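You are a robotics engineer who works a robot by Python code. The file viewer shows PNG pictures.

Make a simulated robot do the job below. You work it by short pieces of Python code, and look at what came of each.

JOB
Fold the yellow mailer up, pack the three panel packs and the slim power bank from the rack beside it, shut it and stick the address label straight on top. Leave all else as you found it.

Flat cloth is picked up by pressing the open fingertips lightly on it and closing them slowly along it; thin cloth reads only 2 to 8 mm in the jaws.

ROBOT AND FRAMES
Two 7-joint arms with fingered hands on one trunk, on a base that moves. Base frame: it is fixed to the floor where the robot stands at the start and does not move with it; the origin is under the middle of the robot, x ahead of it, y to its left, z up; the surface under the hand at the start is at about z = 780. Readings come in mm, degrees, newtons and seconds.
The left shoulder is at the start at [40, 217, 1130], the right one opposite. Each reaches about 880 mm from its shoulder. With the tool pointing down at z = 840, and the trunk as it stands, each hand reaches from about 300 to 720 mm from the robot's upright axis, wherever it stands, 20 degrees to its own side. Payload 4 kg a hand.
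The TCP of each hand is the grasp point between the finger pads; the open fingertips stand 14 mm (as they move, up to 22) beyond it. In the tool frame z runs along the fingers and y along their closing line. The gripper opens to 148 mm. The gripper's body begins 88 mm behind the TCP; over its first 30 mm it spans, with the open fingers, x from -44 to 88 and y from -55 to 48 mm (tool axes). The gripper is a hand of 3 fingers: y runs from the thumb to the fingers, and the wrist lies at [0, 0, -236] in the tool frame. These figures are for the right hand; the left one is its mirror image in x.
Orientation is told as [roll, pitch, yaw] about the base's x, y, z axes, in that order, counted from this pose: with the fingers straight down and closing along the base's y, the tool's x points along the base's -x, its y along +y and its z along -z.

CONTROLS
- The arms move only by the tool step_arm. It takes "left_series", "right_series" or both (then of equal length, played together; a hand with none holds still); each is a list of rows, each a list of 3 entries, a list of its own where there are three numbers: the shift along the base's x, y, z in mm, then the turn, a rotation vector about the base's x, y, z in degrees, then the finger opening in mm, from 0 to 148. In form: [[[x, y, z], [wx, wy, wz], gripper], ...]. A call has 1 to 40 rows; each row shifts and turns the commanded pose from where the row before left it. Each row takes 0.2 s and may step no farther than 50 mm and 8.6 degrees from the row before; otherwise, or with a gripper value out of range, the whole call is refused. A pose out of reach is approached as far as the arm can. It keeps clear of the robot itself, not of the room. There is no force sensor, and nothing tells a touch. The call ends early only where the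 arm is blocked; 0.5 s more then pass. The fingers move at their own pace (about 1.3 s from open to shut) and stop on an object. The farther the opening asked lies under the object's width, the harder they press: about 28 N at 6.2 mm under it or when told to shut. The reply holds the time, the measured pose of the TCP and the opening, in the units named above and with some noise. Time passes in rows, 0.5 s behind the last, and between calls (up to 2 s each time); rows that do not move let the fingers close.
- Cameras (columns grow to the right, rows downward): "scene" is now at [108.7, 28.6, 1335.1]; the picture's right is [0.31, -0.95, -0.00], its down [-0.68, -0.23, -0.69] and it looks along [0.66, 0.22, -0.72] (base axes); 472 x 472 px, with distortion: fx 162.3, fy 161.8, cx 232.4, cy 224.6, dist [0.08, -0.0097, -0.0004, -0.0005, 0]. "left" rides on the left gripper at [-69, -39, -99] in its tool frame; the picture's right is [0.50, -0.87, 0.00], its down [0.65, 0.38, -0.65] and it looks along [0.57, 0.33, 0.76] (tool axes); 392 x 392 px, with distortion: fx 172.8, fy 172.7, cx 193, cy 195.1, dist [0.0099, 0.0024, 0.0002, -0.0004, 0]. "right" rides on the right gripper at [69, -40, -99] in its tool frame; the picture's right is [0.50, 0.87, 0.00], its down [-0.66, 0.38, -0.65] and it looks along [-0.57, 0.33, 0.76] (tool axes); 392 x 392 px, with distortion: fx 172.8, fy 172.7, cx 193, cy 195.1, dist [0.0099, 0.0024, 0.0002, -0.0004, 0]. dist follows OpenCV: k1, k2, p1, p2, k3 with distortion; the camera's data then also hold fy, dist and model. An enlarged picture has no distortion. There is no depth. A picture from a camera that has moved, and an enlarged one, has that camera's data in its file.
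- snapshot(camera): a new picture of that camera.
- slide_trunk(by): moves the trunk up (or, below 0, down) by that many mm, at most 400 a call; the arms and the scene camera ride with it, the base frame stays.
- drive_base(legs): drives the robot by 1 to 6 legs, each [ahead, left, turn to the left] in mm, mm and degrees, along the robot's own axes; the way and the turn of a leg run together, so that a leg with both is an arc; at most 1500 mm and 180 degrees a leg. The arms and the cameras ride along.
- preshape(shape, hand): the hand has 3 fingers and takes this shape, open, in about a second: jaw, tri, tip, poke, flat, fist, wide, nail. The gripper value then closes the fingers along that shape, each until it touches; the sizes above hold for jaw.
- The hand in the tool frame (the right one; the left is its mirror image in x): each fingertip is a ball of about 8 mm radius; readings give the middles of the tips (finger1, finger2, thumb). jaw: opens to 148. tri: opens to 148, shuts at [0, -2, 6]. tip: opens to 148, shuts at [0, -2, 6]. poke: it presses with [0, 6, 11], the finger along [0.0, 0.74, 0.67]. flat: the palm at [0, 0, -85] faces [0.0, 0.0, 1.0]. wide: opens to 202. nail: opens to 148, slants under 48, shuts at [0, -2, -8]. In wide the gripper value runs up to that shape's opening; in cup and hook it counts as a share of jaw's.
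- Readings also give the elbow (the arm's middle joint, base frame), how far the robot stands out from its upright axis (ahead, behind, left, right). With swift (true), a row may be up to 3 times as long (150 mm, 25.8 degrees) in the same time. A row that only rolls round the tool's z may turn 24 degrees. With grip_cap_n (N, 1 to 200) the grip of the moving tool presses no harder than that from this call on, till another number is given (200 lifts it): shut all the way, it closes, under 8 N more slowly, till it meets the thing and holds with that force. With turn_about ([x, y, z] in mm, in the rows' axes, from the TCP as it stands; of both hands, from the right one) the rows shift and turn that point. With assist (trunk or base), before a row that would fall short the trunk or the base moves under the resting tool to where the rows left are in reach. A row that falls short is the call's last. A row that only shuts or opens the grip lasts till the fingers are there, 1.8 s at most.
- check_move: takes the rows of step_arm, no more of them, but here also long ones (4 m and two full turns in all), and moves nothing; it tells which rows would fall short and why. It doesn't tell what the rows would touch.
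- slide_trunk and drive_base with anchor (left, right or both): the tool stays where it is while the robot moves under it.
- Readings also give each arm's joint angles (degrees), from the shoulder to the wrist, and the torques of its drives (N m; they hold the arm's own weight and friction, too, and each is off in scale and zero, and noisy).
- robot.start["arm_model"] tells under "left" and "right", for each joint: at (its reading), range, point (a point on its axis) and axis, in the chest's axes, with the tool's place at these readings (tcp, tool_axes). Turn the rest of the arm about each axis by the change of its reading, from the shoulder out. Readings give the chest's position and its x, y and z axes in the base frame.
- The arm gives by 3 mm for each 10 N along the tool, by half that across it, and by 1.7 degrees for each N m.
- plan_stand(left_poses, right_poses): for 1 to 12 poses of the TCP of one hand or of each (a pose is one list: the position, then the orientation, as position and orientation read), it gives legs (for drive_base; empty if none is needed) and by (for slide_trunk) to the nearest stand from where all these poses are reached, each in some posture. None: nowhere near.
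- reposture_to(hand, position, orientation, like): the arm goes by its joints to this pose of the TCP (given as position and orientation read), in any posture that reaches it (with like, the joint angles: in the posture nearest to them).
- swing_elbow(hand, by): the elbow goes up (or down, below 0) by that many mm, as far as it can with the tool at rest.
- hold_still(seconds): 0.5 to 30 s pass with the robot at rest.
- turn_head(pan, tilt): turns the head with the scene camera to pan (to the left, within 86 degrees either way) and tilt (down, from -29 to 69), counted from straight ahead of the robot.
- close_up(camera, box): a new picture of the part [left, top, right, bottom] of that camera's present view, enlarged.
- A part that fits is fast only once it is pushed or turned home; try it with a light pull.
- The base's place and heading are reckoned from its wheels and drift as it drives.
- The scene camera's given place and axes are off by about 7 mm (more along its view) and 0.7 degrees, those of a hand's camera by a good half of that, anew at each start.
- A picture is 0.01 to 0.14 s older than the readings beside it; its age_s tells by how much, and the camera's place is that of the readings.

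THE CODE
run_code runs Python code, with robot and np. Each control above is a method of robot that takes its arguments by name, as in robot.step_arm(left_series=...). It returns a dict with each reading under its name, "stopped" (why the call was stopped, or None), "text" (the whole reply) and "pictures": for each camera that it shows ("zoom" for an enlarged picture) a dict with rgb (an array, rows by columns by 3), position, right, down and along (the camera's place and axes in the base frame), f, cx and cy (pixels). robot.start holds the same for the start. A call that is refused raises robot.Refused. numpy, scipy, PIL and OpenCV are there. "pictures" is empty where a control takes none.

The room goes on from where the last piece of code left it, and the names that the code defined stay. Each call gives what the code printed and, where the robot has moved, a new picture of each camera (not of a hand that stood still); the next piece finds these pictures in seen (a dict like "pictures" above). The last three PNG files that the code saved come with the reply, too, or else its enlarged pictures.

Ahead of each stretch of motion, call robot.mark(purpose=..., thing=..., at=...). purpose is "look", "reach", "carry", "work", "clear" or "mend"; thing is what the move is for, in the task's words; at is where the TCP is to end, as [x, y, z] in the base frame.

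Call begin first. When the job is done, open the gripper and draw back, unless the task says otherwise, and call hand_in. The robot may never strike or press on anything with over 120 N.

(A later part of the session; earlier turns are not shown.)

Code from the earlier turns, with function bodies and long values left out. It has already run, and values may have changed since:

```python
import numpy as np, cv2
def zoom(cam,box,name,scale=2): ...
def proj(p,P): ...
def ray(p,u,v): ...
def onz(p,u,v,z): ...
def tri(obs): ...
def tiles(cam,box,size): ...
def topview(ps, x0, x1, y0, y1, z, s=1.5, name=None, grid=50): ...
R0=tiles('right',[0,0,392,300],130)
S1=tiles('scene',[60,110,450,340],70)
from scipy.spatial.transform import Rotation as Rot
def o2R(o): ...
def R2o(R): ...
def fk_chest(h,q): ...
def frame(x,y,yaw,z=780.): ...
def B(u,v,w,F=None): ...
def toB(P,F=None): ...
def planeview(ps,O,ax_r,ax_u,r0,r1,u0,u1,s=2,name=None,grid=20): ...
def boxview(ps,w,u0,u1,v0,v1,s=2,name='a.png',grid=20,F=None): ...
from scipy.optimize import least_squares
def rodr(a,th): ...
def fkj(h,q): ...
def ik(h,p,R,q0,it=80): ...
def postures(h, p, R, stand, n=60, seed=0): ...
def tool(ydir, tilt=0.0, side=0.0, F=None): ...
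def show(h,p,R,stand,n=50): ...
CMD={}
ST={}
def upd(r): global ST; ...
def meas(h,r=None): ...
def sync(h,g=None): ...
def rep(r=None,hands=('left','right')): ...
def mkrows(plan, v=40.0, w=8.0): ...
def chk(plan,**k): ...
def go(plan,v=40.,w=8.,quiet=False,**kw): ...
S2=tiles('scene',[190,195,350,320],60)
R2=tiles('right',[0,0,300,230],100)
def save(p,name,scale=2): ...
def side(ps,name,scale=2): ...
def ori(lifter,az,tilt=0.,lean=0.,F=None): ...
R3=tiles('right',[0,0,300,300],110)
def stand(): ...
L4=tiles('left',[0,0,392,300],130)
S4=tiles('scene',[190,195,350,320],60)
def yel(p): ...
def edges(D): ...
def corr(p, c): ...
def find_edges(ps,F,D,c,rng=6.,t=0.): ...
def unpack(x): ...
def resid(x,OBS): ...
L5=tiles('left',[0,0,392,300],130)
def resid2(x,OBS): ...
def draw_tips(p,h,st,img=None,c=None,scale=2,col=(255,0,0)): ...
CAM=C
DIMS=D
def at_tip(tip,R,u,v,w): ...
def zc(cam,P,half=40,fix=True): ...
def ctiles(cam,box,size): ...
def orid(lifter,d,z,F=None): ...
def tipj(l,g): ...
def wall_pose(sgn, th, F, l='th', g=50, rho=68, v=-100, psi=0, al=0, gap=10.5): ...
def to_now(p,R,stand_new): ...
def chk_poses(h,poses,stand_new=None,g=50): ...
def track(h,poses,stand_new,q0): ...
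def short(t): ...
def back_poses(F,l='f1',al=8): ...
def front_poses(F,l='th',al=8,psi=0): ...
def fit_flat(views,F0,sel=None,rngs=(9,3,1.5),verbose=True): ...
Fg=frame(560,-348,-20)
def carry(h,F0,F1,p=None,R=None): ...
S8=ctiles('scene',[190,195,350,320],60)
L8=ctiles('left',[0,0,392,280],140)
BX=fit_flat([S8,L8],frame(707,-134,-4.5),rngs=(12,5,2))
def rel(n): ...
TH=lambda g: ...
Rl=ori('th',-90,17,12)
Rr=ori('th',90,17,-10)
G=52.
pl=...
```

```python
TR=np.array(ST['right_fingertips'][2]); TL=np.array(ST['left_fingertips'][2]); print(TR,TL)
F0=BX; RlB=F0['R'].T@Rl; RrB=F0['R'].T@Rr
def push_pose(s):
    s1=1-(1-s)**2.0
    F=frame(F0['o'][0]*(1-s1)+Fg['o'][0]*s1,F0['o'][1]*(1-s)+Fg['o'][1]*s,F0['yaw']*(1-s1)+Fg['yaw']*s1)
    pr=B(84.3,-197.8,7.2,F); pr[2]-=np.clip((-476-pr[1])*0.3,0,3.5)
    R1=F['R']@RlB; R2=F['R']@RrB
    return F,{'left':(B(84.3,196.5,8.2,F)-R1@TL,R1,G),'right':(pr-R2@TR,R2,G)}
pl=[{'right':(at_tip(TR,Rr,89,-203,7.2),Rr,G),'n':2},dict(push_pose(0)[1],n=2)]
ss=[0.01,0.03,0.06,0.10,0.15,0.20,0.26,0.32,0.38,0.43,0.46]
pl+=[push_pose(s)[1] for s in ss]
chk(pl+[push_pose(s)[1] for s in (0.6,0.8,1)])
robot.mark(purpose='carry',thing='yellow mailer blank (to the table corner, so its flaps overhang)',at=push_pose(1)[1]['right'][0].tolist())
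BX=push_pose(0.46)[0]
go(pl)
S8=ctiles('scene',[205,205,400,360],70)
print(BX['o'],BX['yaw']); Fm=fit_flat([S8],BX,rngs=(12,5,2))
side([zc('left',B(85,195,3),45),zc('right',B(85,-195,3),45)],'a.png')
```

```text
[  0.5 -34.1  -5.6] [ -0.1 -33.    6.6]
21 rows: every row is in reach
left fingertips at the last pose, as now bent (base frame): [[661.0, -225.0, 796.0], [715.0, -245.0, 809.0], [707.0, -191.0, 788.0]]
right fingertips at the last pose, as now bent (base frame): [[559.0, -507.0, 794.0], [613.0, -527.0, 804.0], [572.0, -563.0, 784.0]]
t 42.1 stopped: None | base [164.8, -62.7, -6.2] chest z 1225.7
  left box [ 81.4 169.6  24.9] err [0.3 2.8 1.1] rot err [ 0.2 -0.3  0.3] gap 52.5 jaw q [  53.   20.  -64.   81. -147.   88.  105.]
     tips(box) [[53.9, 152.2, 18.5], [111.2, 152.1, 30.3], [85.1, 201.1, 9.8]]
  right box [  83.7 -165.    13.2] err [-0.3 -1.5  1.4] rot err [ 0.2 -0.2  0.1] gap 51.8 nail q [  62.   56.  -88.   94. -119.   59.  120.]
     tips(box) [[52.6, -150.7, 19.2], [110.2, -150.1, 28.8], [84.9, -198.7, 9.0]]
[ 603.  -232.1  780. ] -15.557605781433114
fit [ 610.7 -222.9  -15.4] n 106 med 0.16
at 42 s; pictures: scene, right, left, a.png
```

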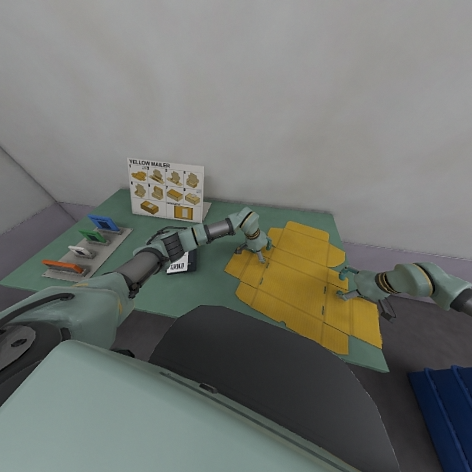

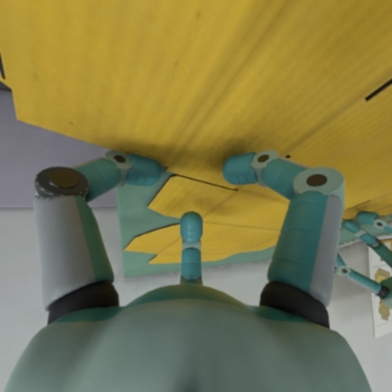

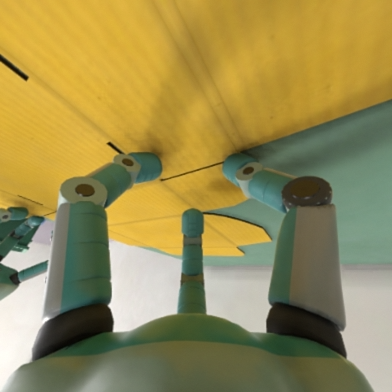

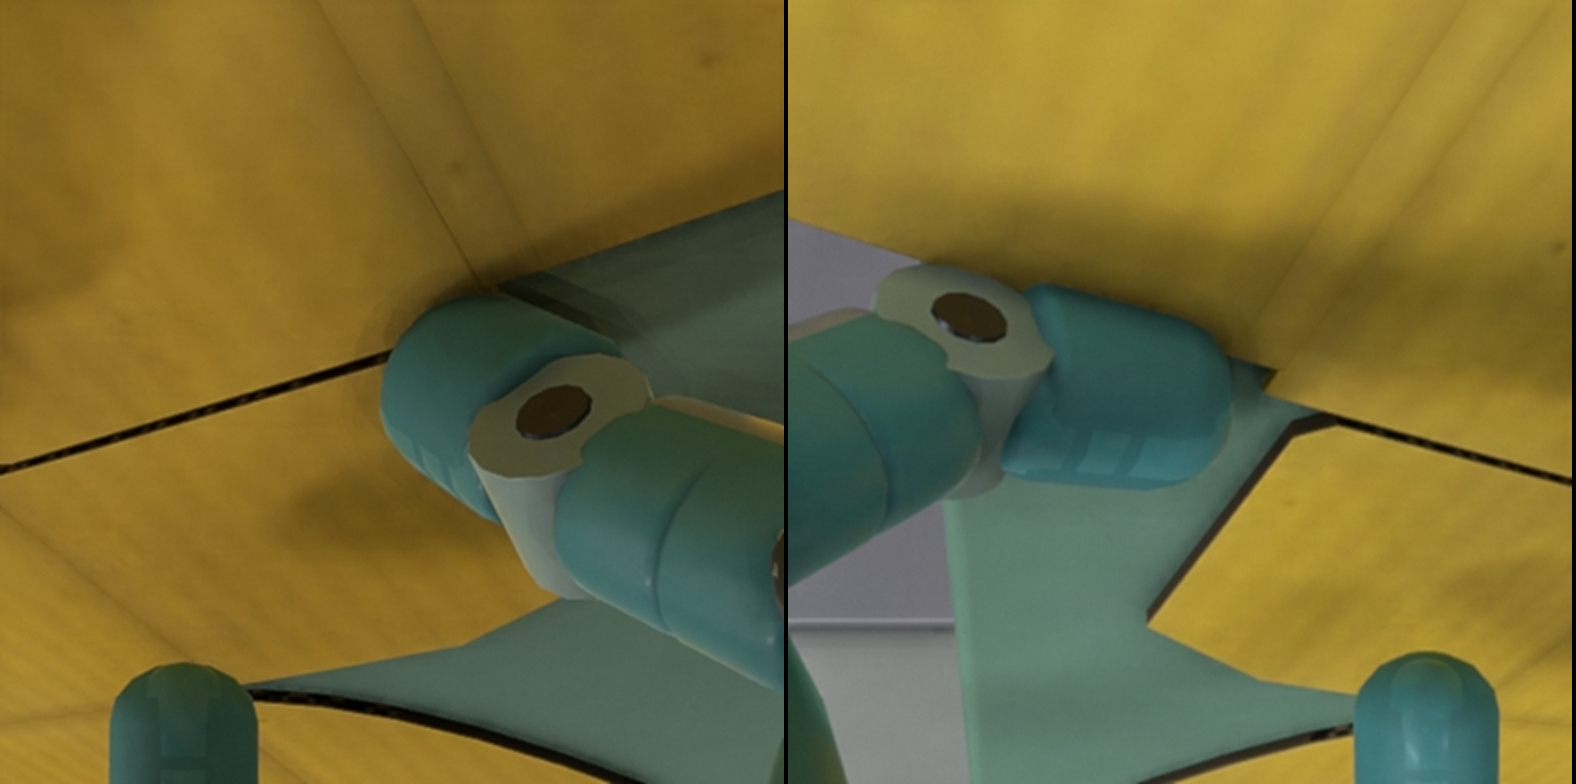

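```python
lag=toB(Fm['o'],BX); print(lag)
Fa=BX; Fb=frame(*B(-lag[0],-lag[1],0,Fg)[:2],Fg['yaw'])
def push2(s):
    F=frame(*(Fa['o'][:2]*(1-s)+Fb['o'][:2]*s),Fa['yaw']*(1-s)+Fb['yaw']*s)
    pr=B(84.3,-197.8,7.2,F); pr[2]-=np.clip((-480-pr[1])*0.3,0,3.5)
    R1=F['R']@RlB; R2=F['R']@RrB
    return F,{'left':(B(84.3,196.5,7.9,F)-R1@TL,R1,G),'right':(pr-R2@TR,R2,G)}
pl=[push2(s)[1] for s in (0.04,0.11,0.2,0.3,0.4,0.5,0.6,0.7,0.8,0.89,0.96,1)]
BX=Fg
go(pl)
S8=ctiles('scene',[225,225,440,400],75)
Fm=fit_flat([S8],BX,rngs=(14,5,2))
t=topview(S8,300,1000,-700,0,782.8,s=1.4,name='a.png')
side([zc('left',B(85,195,3),45),zc('right',B(85,-195,3),45)],'b.png')
```

```text
[ 5.  10.9  0. ]
t 45.6 stopped: None | base [164.8, -62.7, -6.2] chest z 1227.1
  left box [ 75.6 158.   24.8] err [-0.5  2.1  1.3] rot err [ 0.4 -0.   0.1] gap 52.1 jaw q [  58.    4.  -75.   72. -146.   83.  114.]
     tips(box) [[48.0, 140.7, 18.4], [105.4, 140.3, 30.0], [79.3, 189.5, 9.8]]
  right box [  78.5 -175.6    7.3] err [-0.5 -1.2 -1. ] rot err [0.3 0.1 0.3] gap 52.5 nail q [  56.   70.  -85.   90. -105.   53.  103.]
     tips(box) [[47.3, -161.4, 13.5], [105.0, -160.7, 22.8], [79.8, -209.3, 1.5]]
fit [ 557.1 -346.7  -20.8] n 94 med 0.16
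at 46 s; pictures: scene, right, left, a.png, b.png
```

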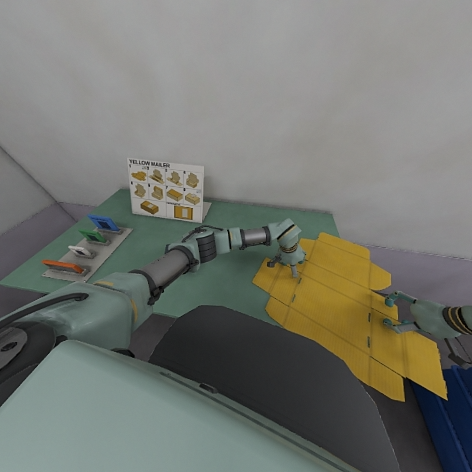

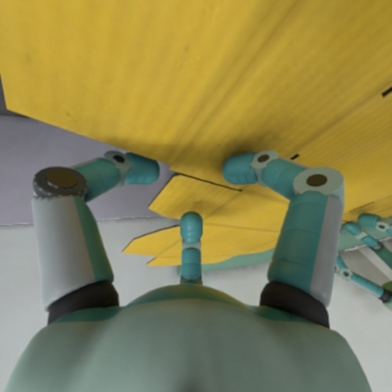

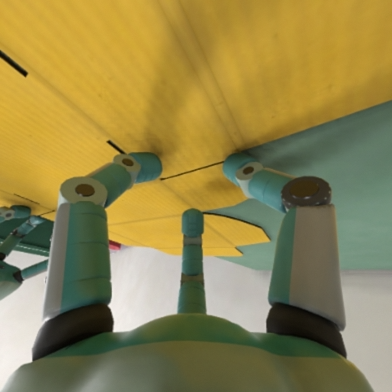

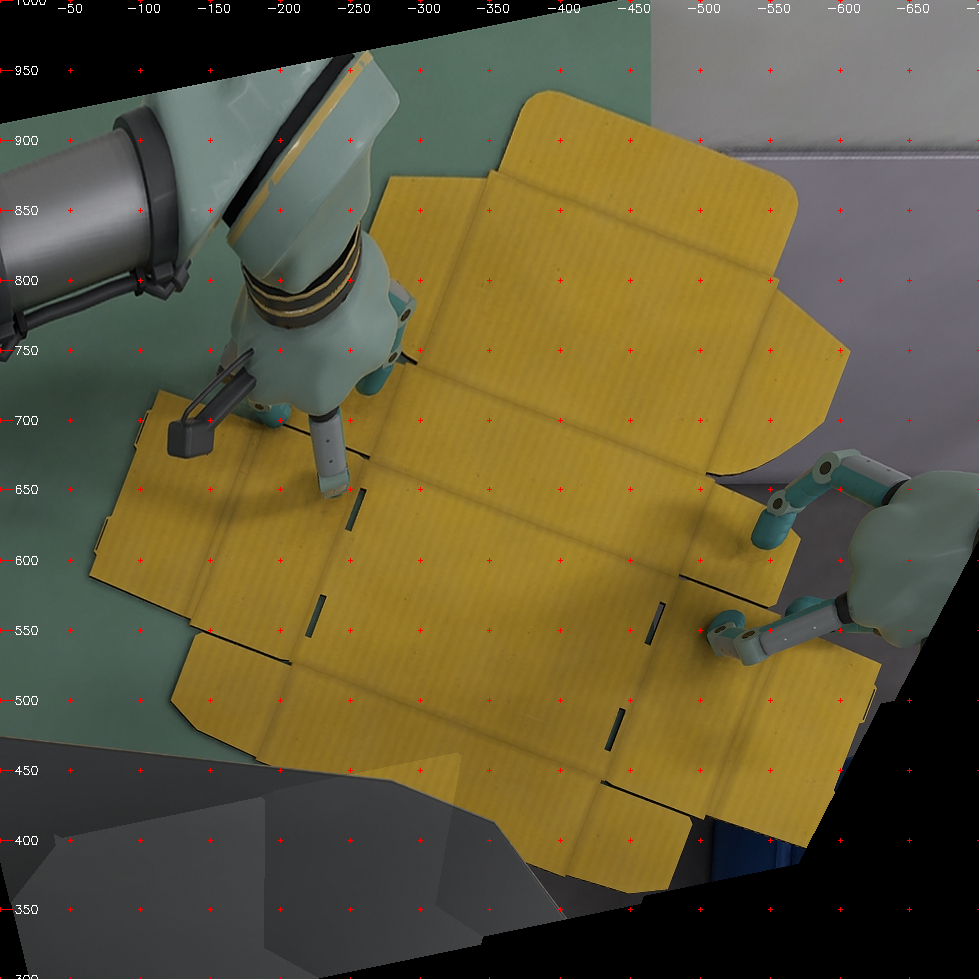

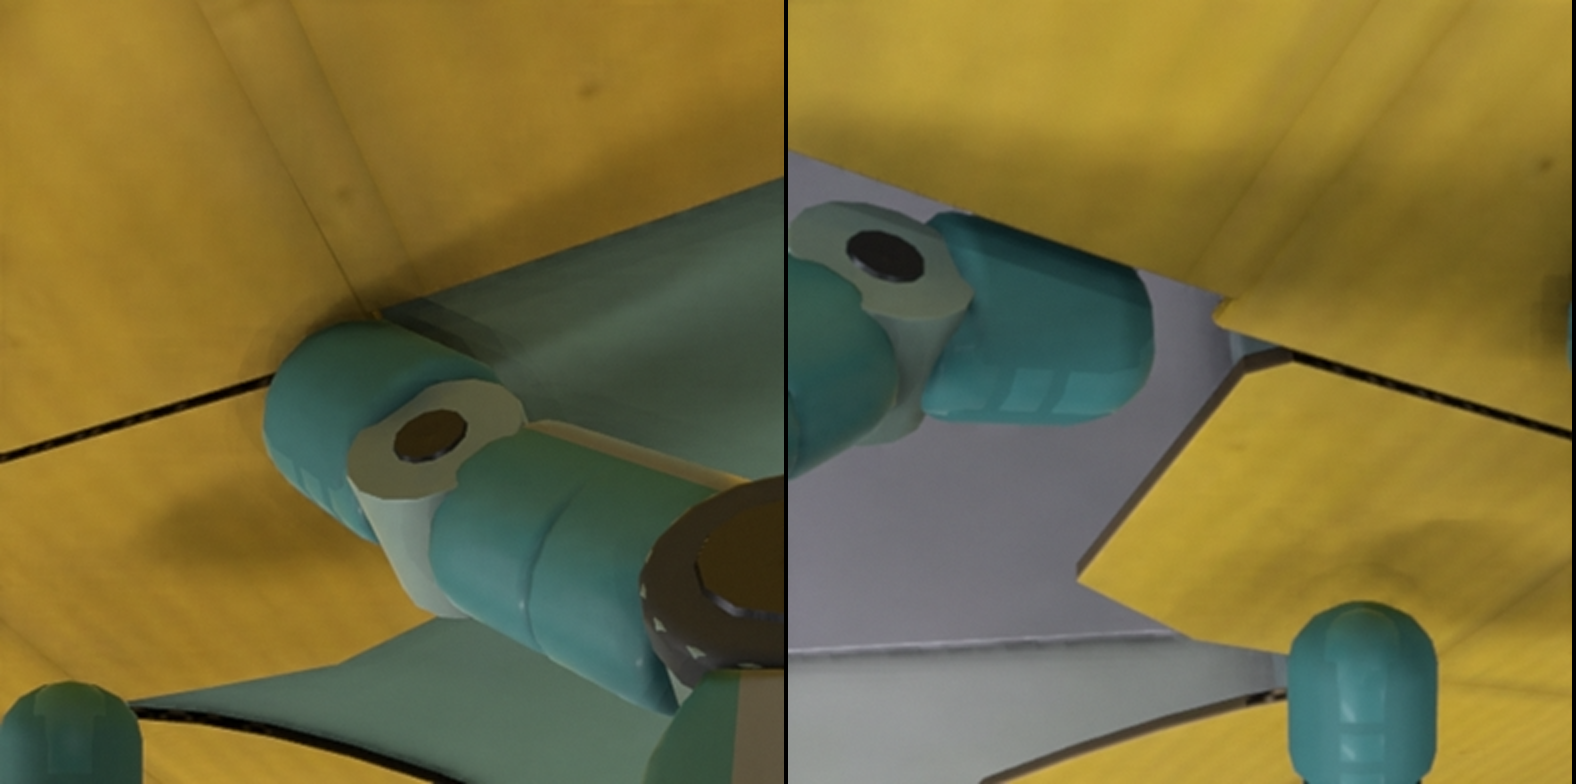

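```python
BX=Fm
def hold_pose(u,v,tilt,g=44,press=0.,az=180,F=None,l='f2'):
    # left hand; tip l is the raised one in front, the two others press
    F=F or BX
    R=ori(l,az,-tilt,0,F); others=[k for k in ('f1','f2','th') if k!=l]
    mid=(tipj(others[0],g)+tipj(others[1],g))/2
    return B(u,v,11.5-press,F)-R@mid,R
for l in ('f1','f2','th'):
    p,R=hold_pose(-10,10,0,l=l); print(l,R2o(R),'cam',BX['R'].T@R@np.array([-69,-39,-99]))
for stn in [(105,-285,0,1226),(105,-275,0,1190)]:
    b=back_poses(BX); f=front_poses(BX)
    pre=[(B(145,-220,20),b[0][1])]
    print(stn,'B:',short(chk_poses('right',pre+b,stn))[:250])
    print(stn,'F:',short(chk_poses('right',[(B(-60,-300,200),orid('th',[0,0,1],[0,1,-1]))]+f,stn))[:250])
    tb=track('right',pre+b,stn,[43,47,-76,66,-16,59,-90]); tf=track('right',f,stn,[20,47,-56,96,-16,59,40])
    print('    B',[ (ok,np.round(q).astype(int).tolist()) for ok,q,e in tb[1::4]])
    print('    F',[ (ok,np.round(q).astype(int).tolist()) for ok,q,e in tf[0::4]])
    hp=[hold_pose(-10,10,t,l='f1') for t in (0,18,35)]
    print(stn,'H:',short(chk_poses('left',hp,stn))[:250])
    print('    H',[ (ok,np.round(q).astype(int).tolist()) for ok,q,e in track('left',hp,stn,ST['left_joint angles'])])
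```

```text
f1 [   0.     0.  -170.8] cam [-79.3  -0.7  99. ]
f2 [  0.    0.  -50.8] cam [ 40.3 -68.3  99. ]
th [ 0.   0.  69.2] cam [39. 69. 99.]
(105, -285, 0, 1226) B: right hand would fall short: row 1 (row 1: the arm is stretched; short by 5.0 mm and 5.0 degrees; another posture of the arm reaches the last pose; with assist the robot looks for a place from which the rows are in reach)
(105, -285, 0, 1226) F: every row is in reach
    B [(False, [47, 15, -62, 4, -64, 133, -144]), (True, [5, 10, 20, 96, -135, 113, -145])]
    F [(True, [1, 52, -58, 97, -13, 46, 35]), (True, [41, 63, -91, 104, 6, 28, 117])]
(105, -285, 0, 1226) H: left hand would fall short: row 3 (row 3: joint 5, 7 at its end (1 is at the shoulder); short by 4.0 mm and 13.0 degrees; another posture of the arm reaches the last pose; with assist the robot looks for a place from which the rows are in reach)
    H [(True, [61, 3, -83, 78, -154, 108, 138]), (True, [64, 10, -94, 97, -162, 94, 163]), (False, [65, 14, -104, 111, -162, 90, 170])]
(105, -275, 0, 1190) B: every row is in reach
(105, -275, 0, 1190) F: every row is in reach
    B [(True, [40, 41, -71, 47, -25, 81, -112]), (True, [28, 62, -61, 101, -35, 36, -148])]
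    F [(True, [1, 57, -56, 104, -10, 43, 37]), (True, [45, 67, -91, 109, 5, 26, 122])]
(105, -275, 0, 1190) H: left hand would fall short: row 3 (row 3: joint 5, 7 at its end (1 is at the shoulder); short by 4.0 mm and 11.0 degrees; another posture of the arm reaches the last pose; with assist the robot looks for a place from which the rows are in reach)
    H [(True, [65, 2, -83, 80, -152, 112, 139]), (True, [66, 9, -91, 99, -162, 100, 161]), (False, [69, 12, -103, 113, -162, 95, 170])]
at 46 s; pictures: scene
```

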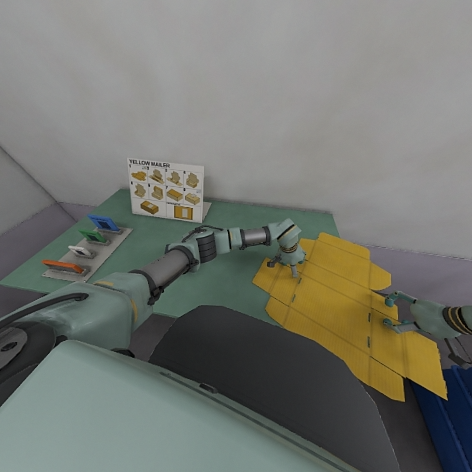

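```python
stn=(105,-275,0,1190)
hp=[hold_pose(-12,15,t,l='f1',az=152) for t in (0,18,36)]
print(stn,'H:',short(chk_poses('left',hp,stn))[:250])
print('    H',[ (ok,np.round(q).astype(int).tolist()) for ok,q,e in track('left',hp,stn,ST['left_joint angles'])])
robot.mark(purpose='clear',thing='yellow mailer blank',at=(CMD['right'][0]+[0,0,95]).tolist())
Rhv=hold_pose(-12,15,0,l='f1',az=152)[1]
pl=[{'left':(CMD['left'][0]+BX['R']@[3,4,15],None,None),'right':(CMD['right'][0]+BX['R']@[5,-3,15],None,None)},
    {'left':(CMD['left'][0]+[0,0,85],rodr([0,0,1],np.radians(-6))@Rhv,44.),'right':(CMD['right'][0]+[10,-15,95],None,None)}]
go(pl)
c=ST['robot x, y, heading']; d=rodr([0,0,1],np.radians(-c[2]))@np.array([stn[0]-c[0],stn[1]-c[1],0]); print(d)
# a leg is an arc: allow for half the turn
d=rodr([0,0,1],np.radians(-(0-c[2])/2))@d
robot.mark(purpose='reach',thing='back wall of the mailer',at=B(145,-220,20).tolist())
r=upd(robot.drive_base(legs=[[float(d[0]),float(d[1]),float(0-c[2])]])); print(r['stopped'],r['robot x, y, heading'])
r=upd(robot.slide_trunk(by=-35))
sync('left'); sync('right'); rep()
```

```text
(105, -275, 0, 1190) H: every row is in reach
    H [(True, [67, 3, -87, 81, -146, 107, 116]), (True, [61, 13, -83, 100, -157, 95, 128]), (False, [71, 20, -105, 112, -162, 66, 163])]
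t 46.9 stopped: None | base [164.8, -62.7, -6.2] chest z 1227.2
  left box [ 77.3 155.8 107.7] err [ 0.2 -0.9 -0.8] rot err [0.  0.  0.2] gap 44.1 jaw q [  76.   -8.  -85.   57. -139.  106.  103.]
     tips(box) [[51.6, 141.8, 102.5], [102.7, 140.6, 102.3], [79.2, 185.0, 102.5]]
  right box [  99.7 -185.2  103.2] err [ 0.5 -1.1 -0.1] rot err [0.3 0.2 0.3] gap 52.5 nail q [  67.   75.  -84.   95. -105.   67.  100.]
     tips(box) [[68.3, -171.4, 109.5], [126.0, -169.9, 118.7], [101.4, -218.9, 97.4]]
[ -36.5 -217.5    0. ]
None [103.5, -272.4, -0.3]
t 50.9 stopped: None | base [103.4, -272.4, -0.3] chest z 1195.4
  left box [92.6 -8.8 72.7] err [0. 0. 0.] rot err [0. 0. 0.] gap 43.0 jaw q [  76.   -8.  -86.   57. -139.  106.  103.]
     tips(box) [[67.7, -24.7, 65.9], [119.5, -21.3, 67.2], [91.7, 21.5, 66.2]]
  right box [ 150.3 -345.9   67. ] err [0. 0. 0.] rot err [0. 0. 0.] gap 52.5 nail q [  67.   75.  -84.   95. -105.   67.  100.]
     tips(box) [[117.6, -335.5, 73.2], [174.8, -327.9, 82.5], [155.6, -379.2, 61.3]]
at 51 s; pictures: scene, right, left
```

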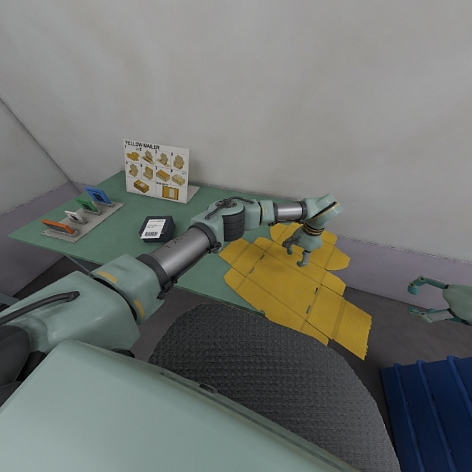

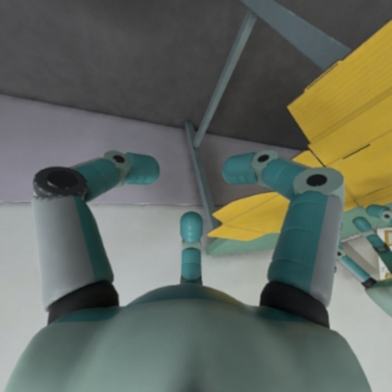

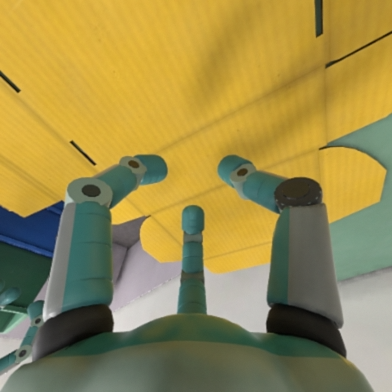

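```python
robot.mark(purpose='look',thing='yellow mailer',at=CMD['right'][0].tolist())
upd(robot.turn_head(pan=-12,tilt=48))
# hinge model: name -> (parent, hinge point (u,v), outward direction in the flat, outline)
PAN={'base':(None,None,None,[(-76.8,-120.7),(76.8,-120.7),(76.8,120.7),(-76.8,120.7)]),
 'F':('base',(-76.8,0),(-1,0),[(-76.8,-118.2),(-151.6,-118.2),(-151.6,-11),(-141,0),(-151.6,11),(-151.6,118.2),(-76.8,118.2)]),
 'K':('base',(76.8,0),(1,0),[(76.8,-118.2),(151.6,-118.2),(151.6,118.2),(76.8,118.2)]),
 'lid':('K',(151.6,0),(1,0),[(151.6,-110.3),(301.3,-110.3),(301.3,110.3),(151.6,110.3)]),
 'tuck':('lid',(301.3,0),(1,0),[(301.3,-105.4),(350,-105.4),(365,-99),(372,-84),(372,84),(365,99),(350,105.4),(301.3,105.4)])}
for s,n in ((1,'L'),(-1,'R')):
    for q,m in ((-1,'F'),(1,'K')):
        PAN['e'+m+n]=(m,(0,s*118.2),(0,s),[(q*79.5,s*118.2),(q*79.5,s*185),(q*84,s*190.1),(q*134,s*190.1),(q*146.5,s*165.5),(q*149.5,s*118.2)])
    PAN['d'+n]=('lid',(0,s*110.3),(0,s),[(154,s*110.3),(156,s*122),(165,s*138),(186,s*157),(218,s*175.8),(272,s*175.8),(294,s*110.3)])
    PAN['o'+n]=('base',(0,s*120.7),(0,s),[(-78.2,s*120.7),(-78.2,s*196.3),(78.2,s*196.3),(78.2,s*120.7)])
    PAN['s'+n]=('o'+n,(0,s*196.3),(0,s),[(-74,s*196.3),(-74,s*202.7),(74,s*202.7),(74,s*196.3)])
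    PAN['i'+n]=('s'+n,(0,s*202.7),(0,s),[(-74,s*202.7),(-71.1,s*275.8),(-55,s*275.8),(-54,s*279),(-27,s*279),(-26,s*275.8),(26,s*275.8),(27,s*279),(54,s*279),(55,s*275.8),(71.1,s*275.8),(74,s*202.7)])
HW=1.3
def xf(name,A):
    par,hp,d,_=PAN[name]
    if par is None: return np.eye(3),np.zeros(3)
    R,t=xf(par,A); ax=np.array([d[1],-d[0],0.]); Ri=rodr(ax,np.radians(A.get(name,0))); p=np.array([hp[0],hp[1],HW])
    return R@Ri,R@(p-Ri@p)+t
def PP(name,A,u,v,w=HW):
    R,t=xf(name,A); return R@np.array([u,v,w],float)+t
def overlay(p,A,F=None,scale=2,names=None,tips=True):
    F=F or BX; img=cv2.resize(p['rgb'],None,fx=scale,fy=scale,interpolation=cv2.INTER_CUBIC)
    for n in names or PAN:
        o=PAN[n][3]; X=np.array([B(*PP(n,A,u,v),F) for u,v in o+o[:1]])
        X=np.vstack([np.linspace(X[i],X[i+1],6) for i in range(len(X)-1)]); uv,z=proj(p,X)
        for i in range(len(X)-1):
            if min(z[i],z[i+1])>15 and np.abs(uv[i:i+2]).max()<3000: cv2.line(img,tuple(np.round((uv[i]+.5)*scale-.5).astype(int).tolist()),tuple(np.round((uv[i+1]+.5)*scale-.5).astype(int).tolist()),(255,0,0),1,cv2.LINE_AA)
    return img
def snap(cam): return corr(robot.snapshot(camera=cam)['pictures'][cam],CAM[cam])
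p=snap('scene'); uv,_=proj(p,np.array([B(u,v,0) for u in (-150,370) for v in (-280,280)])); print(uv)
S9=ctiles('scene',[int(uv[:,0].min())-5,int(uv[:,1].min())-5,int(uv[:,0].max())+5,int(uv[:,1].max())+5],65); L9=ctiles('left',[0,0,392,280],140)
F1=fit_flat([S9],BX,rngs=(9,4,1.5)); F2=fit_flat([L9],F1,rngs=(4,2)); BX=F1
t=topview(S9,300,1000,-700,0,780,s=1.2,name='a.png')
side([overlay(zc('scene',B(60,0,0),330),{}),overlay(snap('right'),{})],'b.png',1)
```

```text
[[300.8 314. ]
 [143.4 290.1]
 [287.3 209.5]
 [189.5 200.6]]
fit [ 559.1 -347.   -20.8] n 105 med 0.12
fit [ 556.5 -343.8  -20.8] n 34 med 0.2
at 52 s; pictures: scene, a.png, b.png
```

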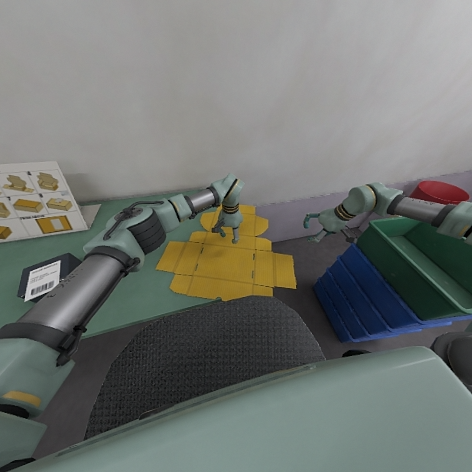

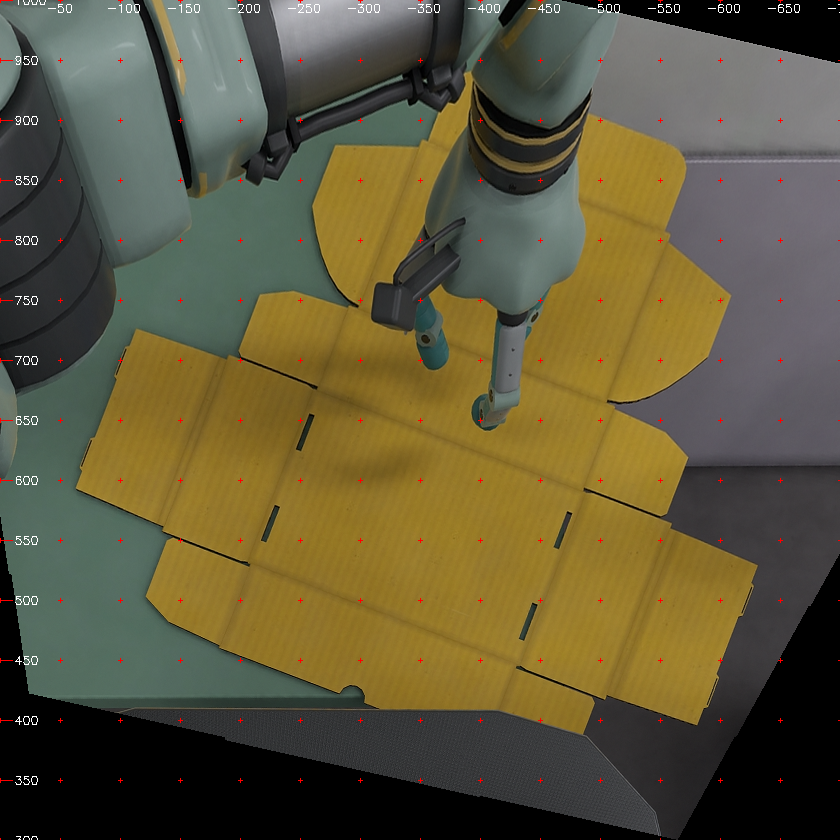

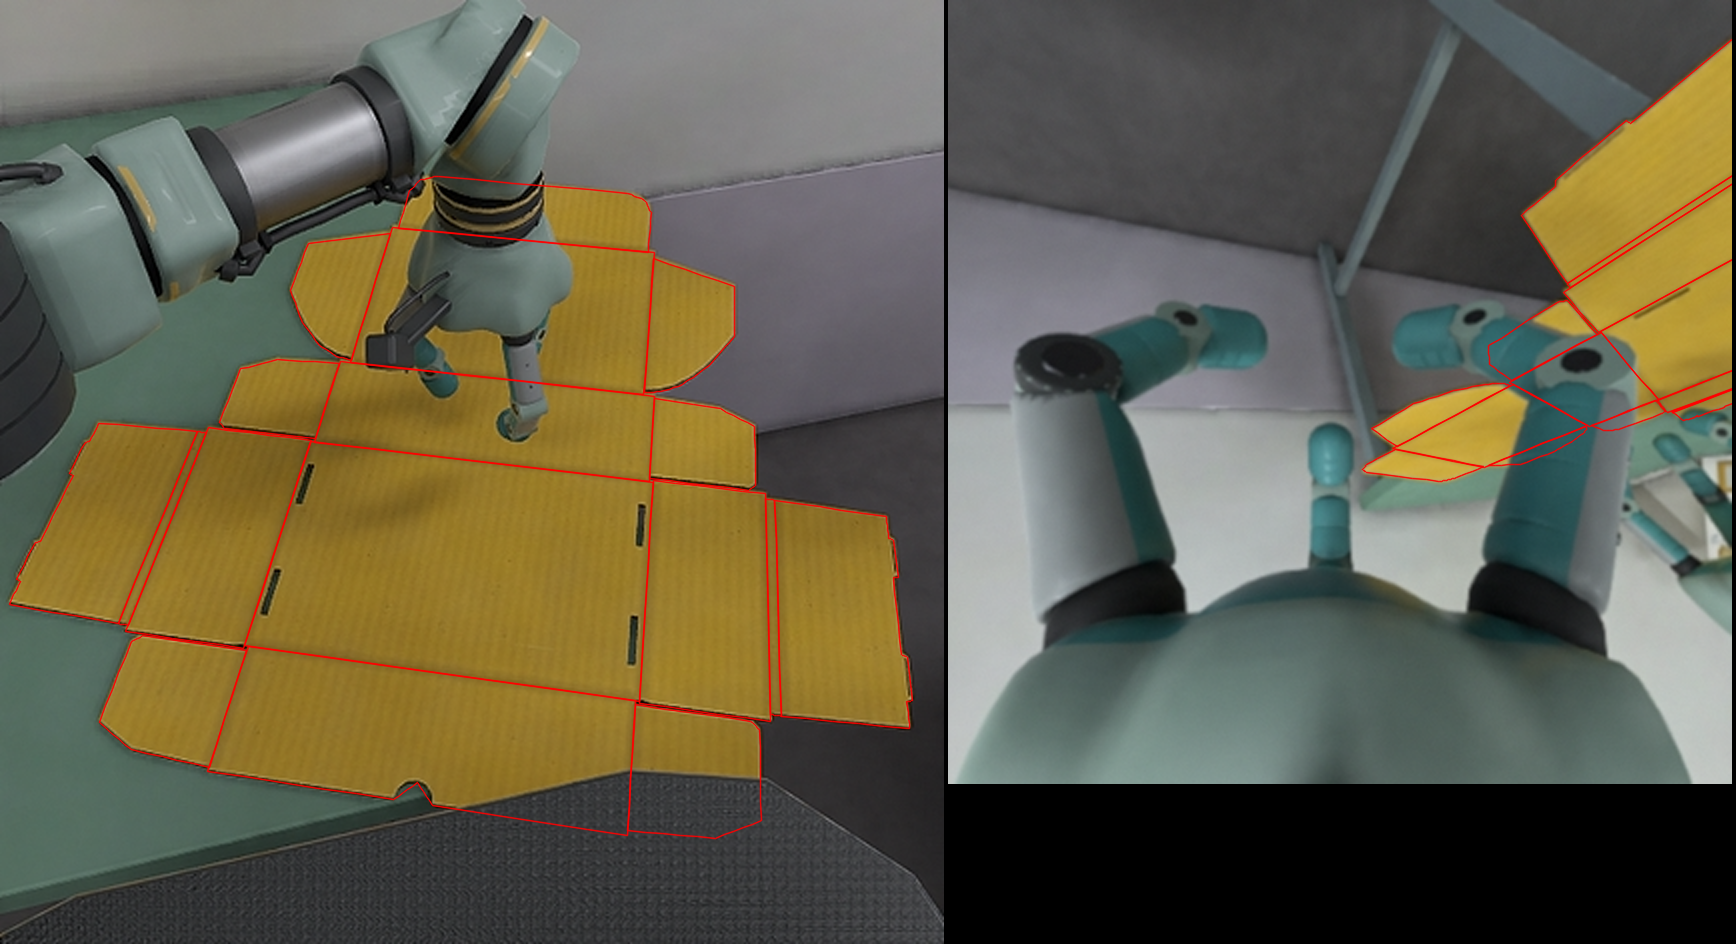

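```python
S9r=tiles('scene',[138,195,306,319],65); L9r=tiles('left',[0,0,392,280],140); R9r=tiles('right',[190,0,392,260],110)
V2=[('scene',S1,0),('right',R0,0),('scene',S2,1),('right',R2,1),('right',R3,1),('left',L4,1),('scene',S4,1),('left',L5,1),('scene',S9r,2),('left',L9r,2),('right',R9r,2)]
def calib(V,CAM0,Fs0,zsig=0.15,its=2):
    E=edges(DIMS); nF=len(Fs0)
    y=np.r_[CAM0['scene'],CAM0['right'],CAM0['left'],782.6,1.0,np.ravel([[F['o'][0],F['o'][1],F['yaw']] for F in Fs0])]
    def un(y): return {'scene':y[0:6],'right':y[6:12],'left':y[12:18]},[frame(*y[20+3*i:23+3*i],y[18]) for i in range(nF)]
    for it in range(its):
        C,Fs=un(y); OB=[]
        for cam,ps,f in V:
            ob=find_edges(ps,Fs[f],DIMS,C[cam],rng=5 if it==0 else 1.6)
            OB.append((np.array([i for i,k,uv in ob]),np.array([[(uv[0]-ps[k]['cx'])/ps[k]['f'],(uv[1]-ps[k]['cy'])/ps[k]['f'],1] for i,k,uv in ob]),np.array([ps[k]['position'] for i,k,uv in ob]),np.array([np.stack([ps[k]['right'],ps[k]['down'],ps[k]['along']],1) for i,k,uv in ob])))
        def f(y,raw=False):
            C,Fs=un(y); r=[]
            for (cam,ps,fi),(I,d,P,A) in zip(V,OB):
                if len(I)==0: continue
                c=C[cam]; F=Fs[fi]; P2=P+A@c[:3]; dd=np.einsum('nij,nj->ni',A,d@Rot.from_rotvec(np.radians(c[3:])).as_matrix().T)
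                t=(y[18]-P2[:,2])/dd[:,2]; X=(P2+dd*t[:,None]-F['o'])@F['R']; dist=t*np.linalg.norm(dd,axis=1)
                e=((X[:,:2]-E[I,:2]*y[19])*E[I,2:]).sum(1); r.append(e if raw else e/(0.3+dist/1000)*np.sqrt(15/max(len(I),15)))
            if raw: return r
            r=np.concatenate(r); r=np.sign(r)*np.sqrt(2*(np.sqrt(1+(r/0.4)**2)-1))*0.4
            return np.r_[r,y[0:2]/4,y[2]/7,y[3:6]/0.45,y[6:8]/2.3,y[8]/4,y[9:12]/0.25,y[12:14]/2.3,y[14]/4,y[15:18]/0.25,(y[18]-782.6)/zsig]
        s=least_squares(f,y,x_scale=np.r_[np.ones(19),0.003,np.ones(3*nF)]); y=s.x
        print([(len(e),round(float(np.median(np.abs(e))),2)) for e in f(y,True)])
    with np.printoptions(precision=2): print(un(y)[0],y[18:20].round(4).tolist(),y[20:])
    return un(y)
Cn,Fs=calib(V2,CAM,[frame(708.2,-124.3,-7.07),frame(708.5,-125.4,-7.24),frame(558,-346,-20.8)])
side([snap('scene')],'a.png',1)
```

```text
[(108, 0.16), (61, 0.12), (114, 0.19), (93, 0.25), (67, 0.46), (56, 0.21), (80, 0.13), (37, 0.24), (107, 0.19), (33, 0.15), (22, 0.19)]
[(108, 0.13), (58, 0.11), (114, 0.18), (93, 0.26), (67, 0.29), (55, 0.18), (80, 0.12), (36, 0.22), (105, 0.26), (35, 0.13), (25, 0.32)]
{'scene': array([ 1.3 , -0.53,  1.23,  0.34, -0.09,  0.26]), 'right': array([ 1.52,  1.82, -9.51,  0.12,  0.11, -0.14]), 'left': array([ 2.04, -3.43, -4.4 ,  0.14, -0.21, -0.13])} [782.6137, 1.0026] [ 707.09 -124.67   -7.01  706.74 -125.7    -7.19  557.04 -345.43  -20.8 ]
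at 52 s; pictures: a.png
```

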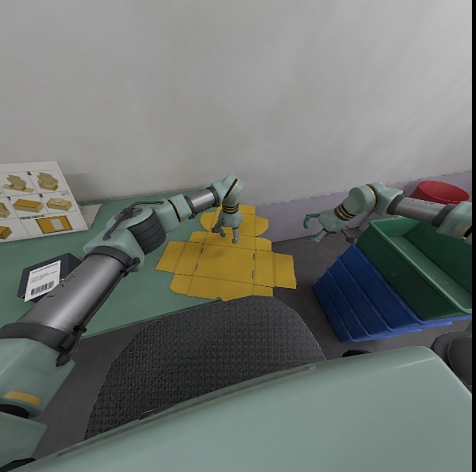

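```python
CAM=Cn; BX=frame(557.0,-345.4,-20.8)
def wallp(sgn,th,roll,l,rho=67,v=-104,gap=10.3,al=0,g=52,psi=0):
    t=np.radians(th); e=np.array([sgn*np.cos(t),0,np.sin(t)]); n=np.array([-sgn*np.sin(t),0,np.cos(t)])
    tip=np.array([sgn*76.8,v,HW])+rho*e-gap*n; r=np.radians(roll)
    R=orid(l,[-sgn*np.sin(r),0,np.cos(r)],[np.tan(np.radians(psi)),1,-np.tan(np.radians(al))])
    return (B(*tip)-R@tipj(l,g),R,float(g))
def holdp(tilt,press=4.5,u=-10,v=10,az=152,g=44):
    a=np.radians(az); ro=9*np.radians(tilt)
    p,R=hold_pose(u+ro*np.cos(a),v+ro*np.sin(a),tilt,g=g,press=press,az=az,l='f1'); return (p,R,float(g))
robot.mark(purpose='reach',thing='back wall of the mailer',at=wallp(1,0,20,'f1',gap=16)[0].tolist())
upd(robot.preshape(shape='jaw',hand='right'))
pl=[{'left':holdp(0,-12),'right':wallp(1,0,20,'f1',gap=18,v=-235)},
    {'left':holdp(0,4.5),'right':wallp(1,0,20,'f1',gap=17,v=-200),'n':3}]
chk(pl)
go(pl)
side([overlay(zc('scene',B(110,-130,0),200),{}),overlay(snap('right'),{})],'a.png',1)
```

```text
21 rows: every row is in reach
left fingertips at the last pose, as now bent (base frame): [[532.0, -349.0, 787.0], [581.0, -365.0, 787.0], [571.0, -314.0, 787.0]]
right fingertips at the last pose, as now bent (base frame): [[636.0, -588.0, 719.0], [534.0, -549.0, 810.0], [658.0, -597.0, 858.0]]
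t 58.0 stopped: None | base [103.4, -272.4, -0.3] chest z 1191.9
  left box [ 2.4  3.2 17.6] err [-0.8  0.2  4.6] rot err [0.1 0.1 0.2] gap 43.6 jaw q [  70.    3.  -91.   84. -143.  104.  121.]
     tips(box) [[-22.5, -12.7, 10.8], [29.3, -10.9, 11.7], [1.5, 33.5, 11.1]]
  right box [ 132.7 -205.6   16.4] err [0.6 0.4 0.2] rot err [ 0.   0.3 -0.3] gap 51.5 jaw q [  28.   41.  -36.   40.  -60.  101. -111.]
     tips(box) [[143.7, -198.7, -15.7], [99.8, -199.2, 22.5], [155.1, -199.6, 42.1]]
at 58 s; pictures: scene, right, left, a.png
```

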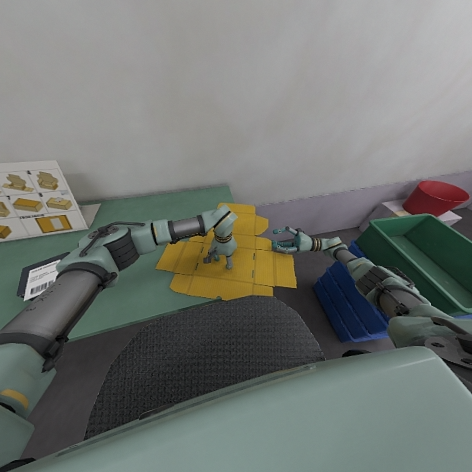

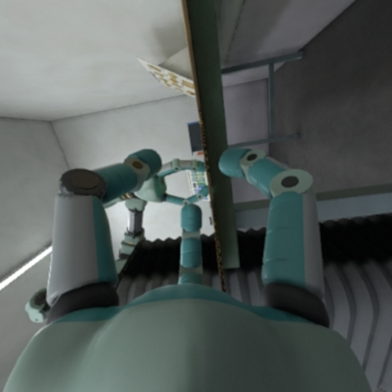

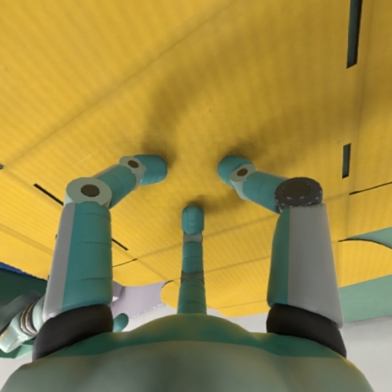

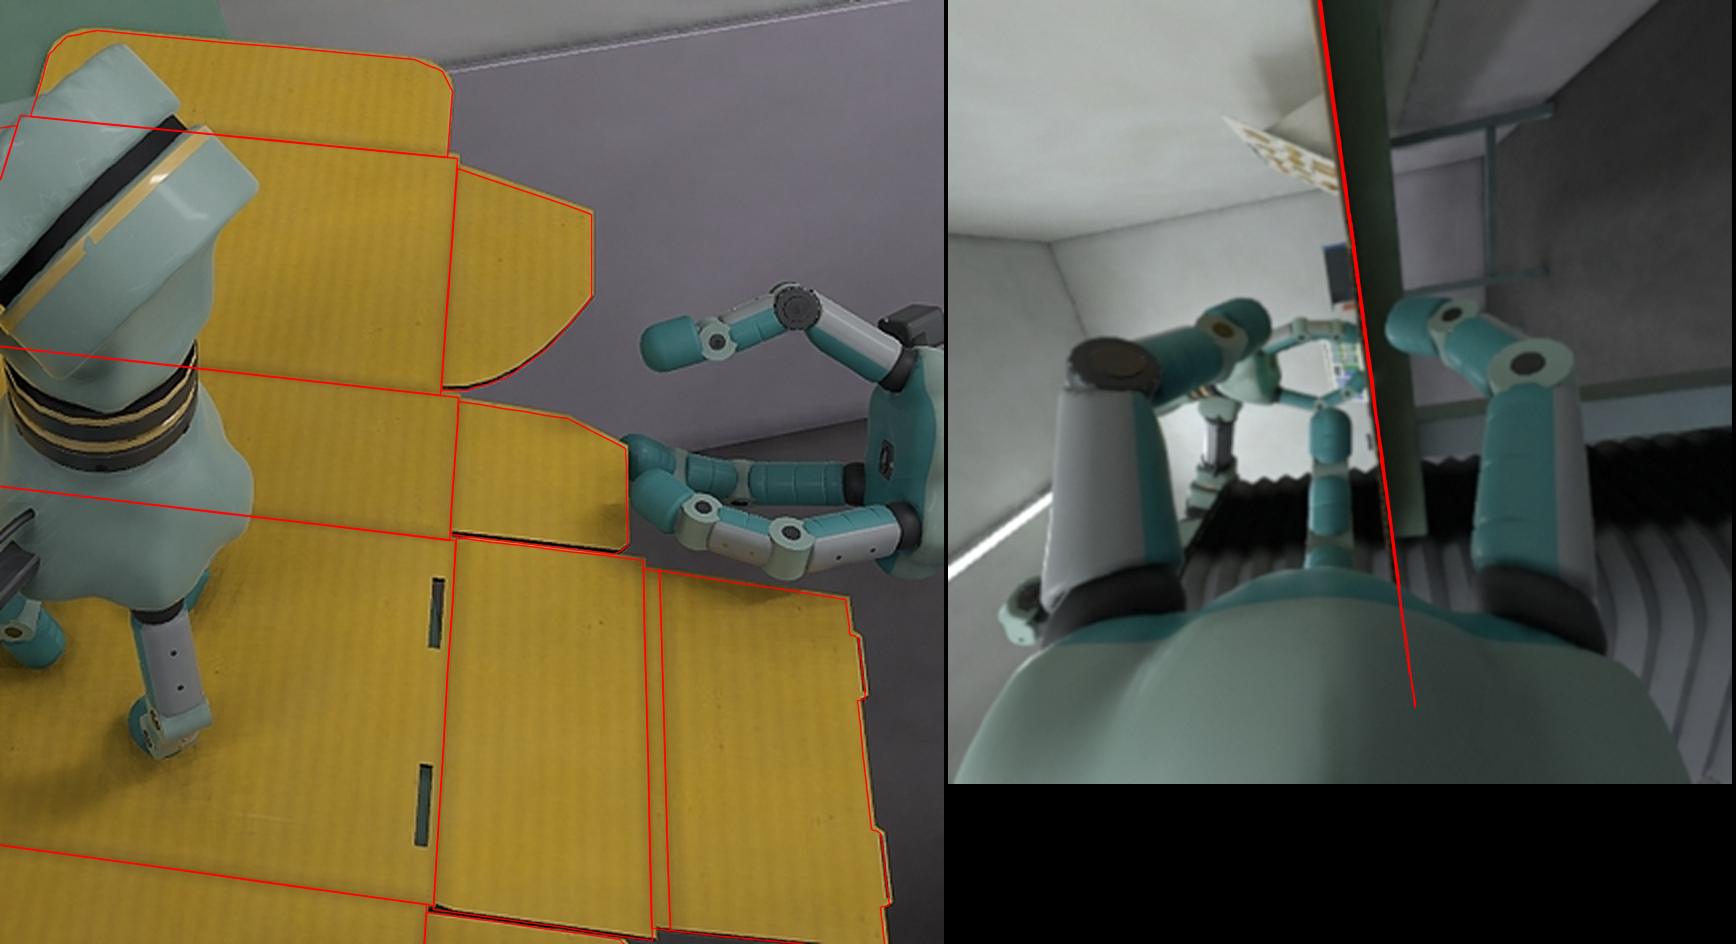

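```python
def rollf(th): return 18+th*0.68
robot.mark(purpose='work',thing='fold up the back wall',at=wallp(1,90,rollf(90),'f1')[0].tolist())
pl=[{'right':wallp(1,0,18,'f1',gap=17,v=-130),'v':30},{'right':wallp(1,0,18,'f1',gap=15,v=-104),'n':2}]
pl+=[{'right':wallp(1,th,rollf(th),'f1',al=th*0.1)} for th in (3,8,15,23,31,39,45)]
go(pl)
A={'K':45}
side([overlay(zc('scene',B(110,-30,80),260),A),overlay(snap('right'),A)],'a.png',1)
print(ST['right_joint torques'])
```

```text
t 61.0 stopped: None | base [103.5, -272.4, -0.3] chest z 1191.7
  left box [ 2.9  2.9 17.7] err [-0.3 -0.   4.7] rot err [-0.3  0.1  0. ] gap 44.3 jaw q [  70.    4.  -91.   84. -142.  104.  120.]
     tips(box) [[-22.0, -12.9, 11.0], [28.6, -11.2, 11.3], [2.1, 33.2, 10.9]]
  right box [ 105.8 -106.7   63.2] err [-0.1  1.5 -1. ] rot err [ 0.1 -0.2 -0.1] gap 51.5 jaw q [  20.   42.  -29.   76.  -62.   68. -107.]
     tips(box) [[131.0, -101.6, 40.0], [74.0, -101.3, 52.0], [112.8, -98.1, 96.0]]
[11.98, 10.77, 5.19, 6.69, 1.66, 1.2, -0.31]
at 61 s; pictures: scene, right, a.png
```

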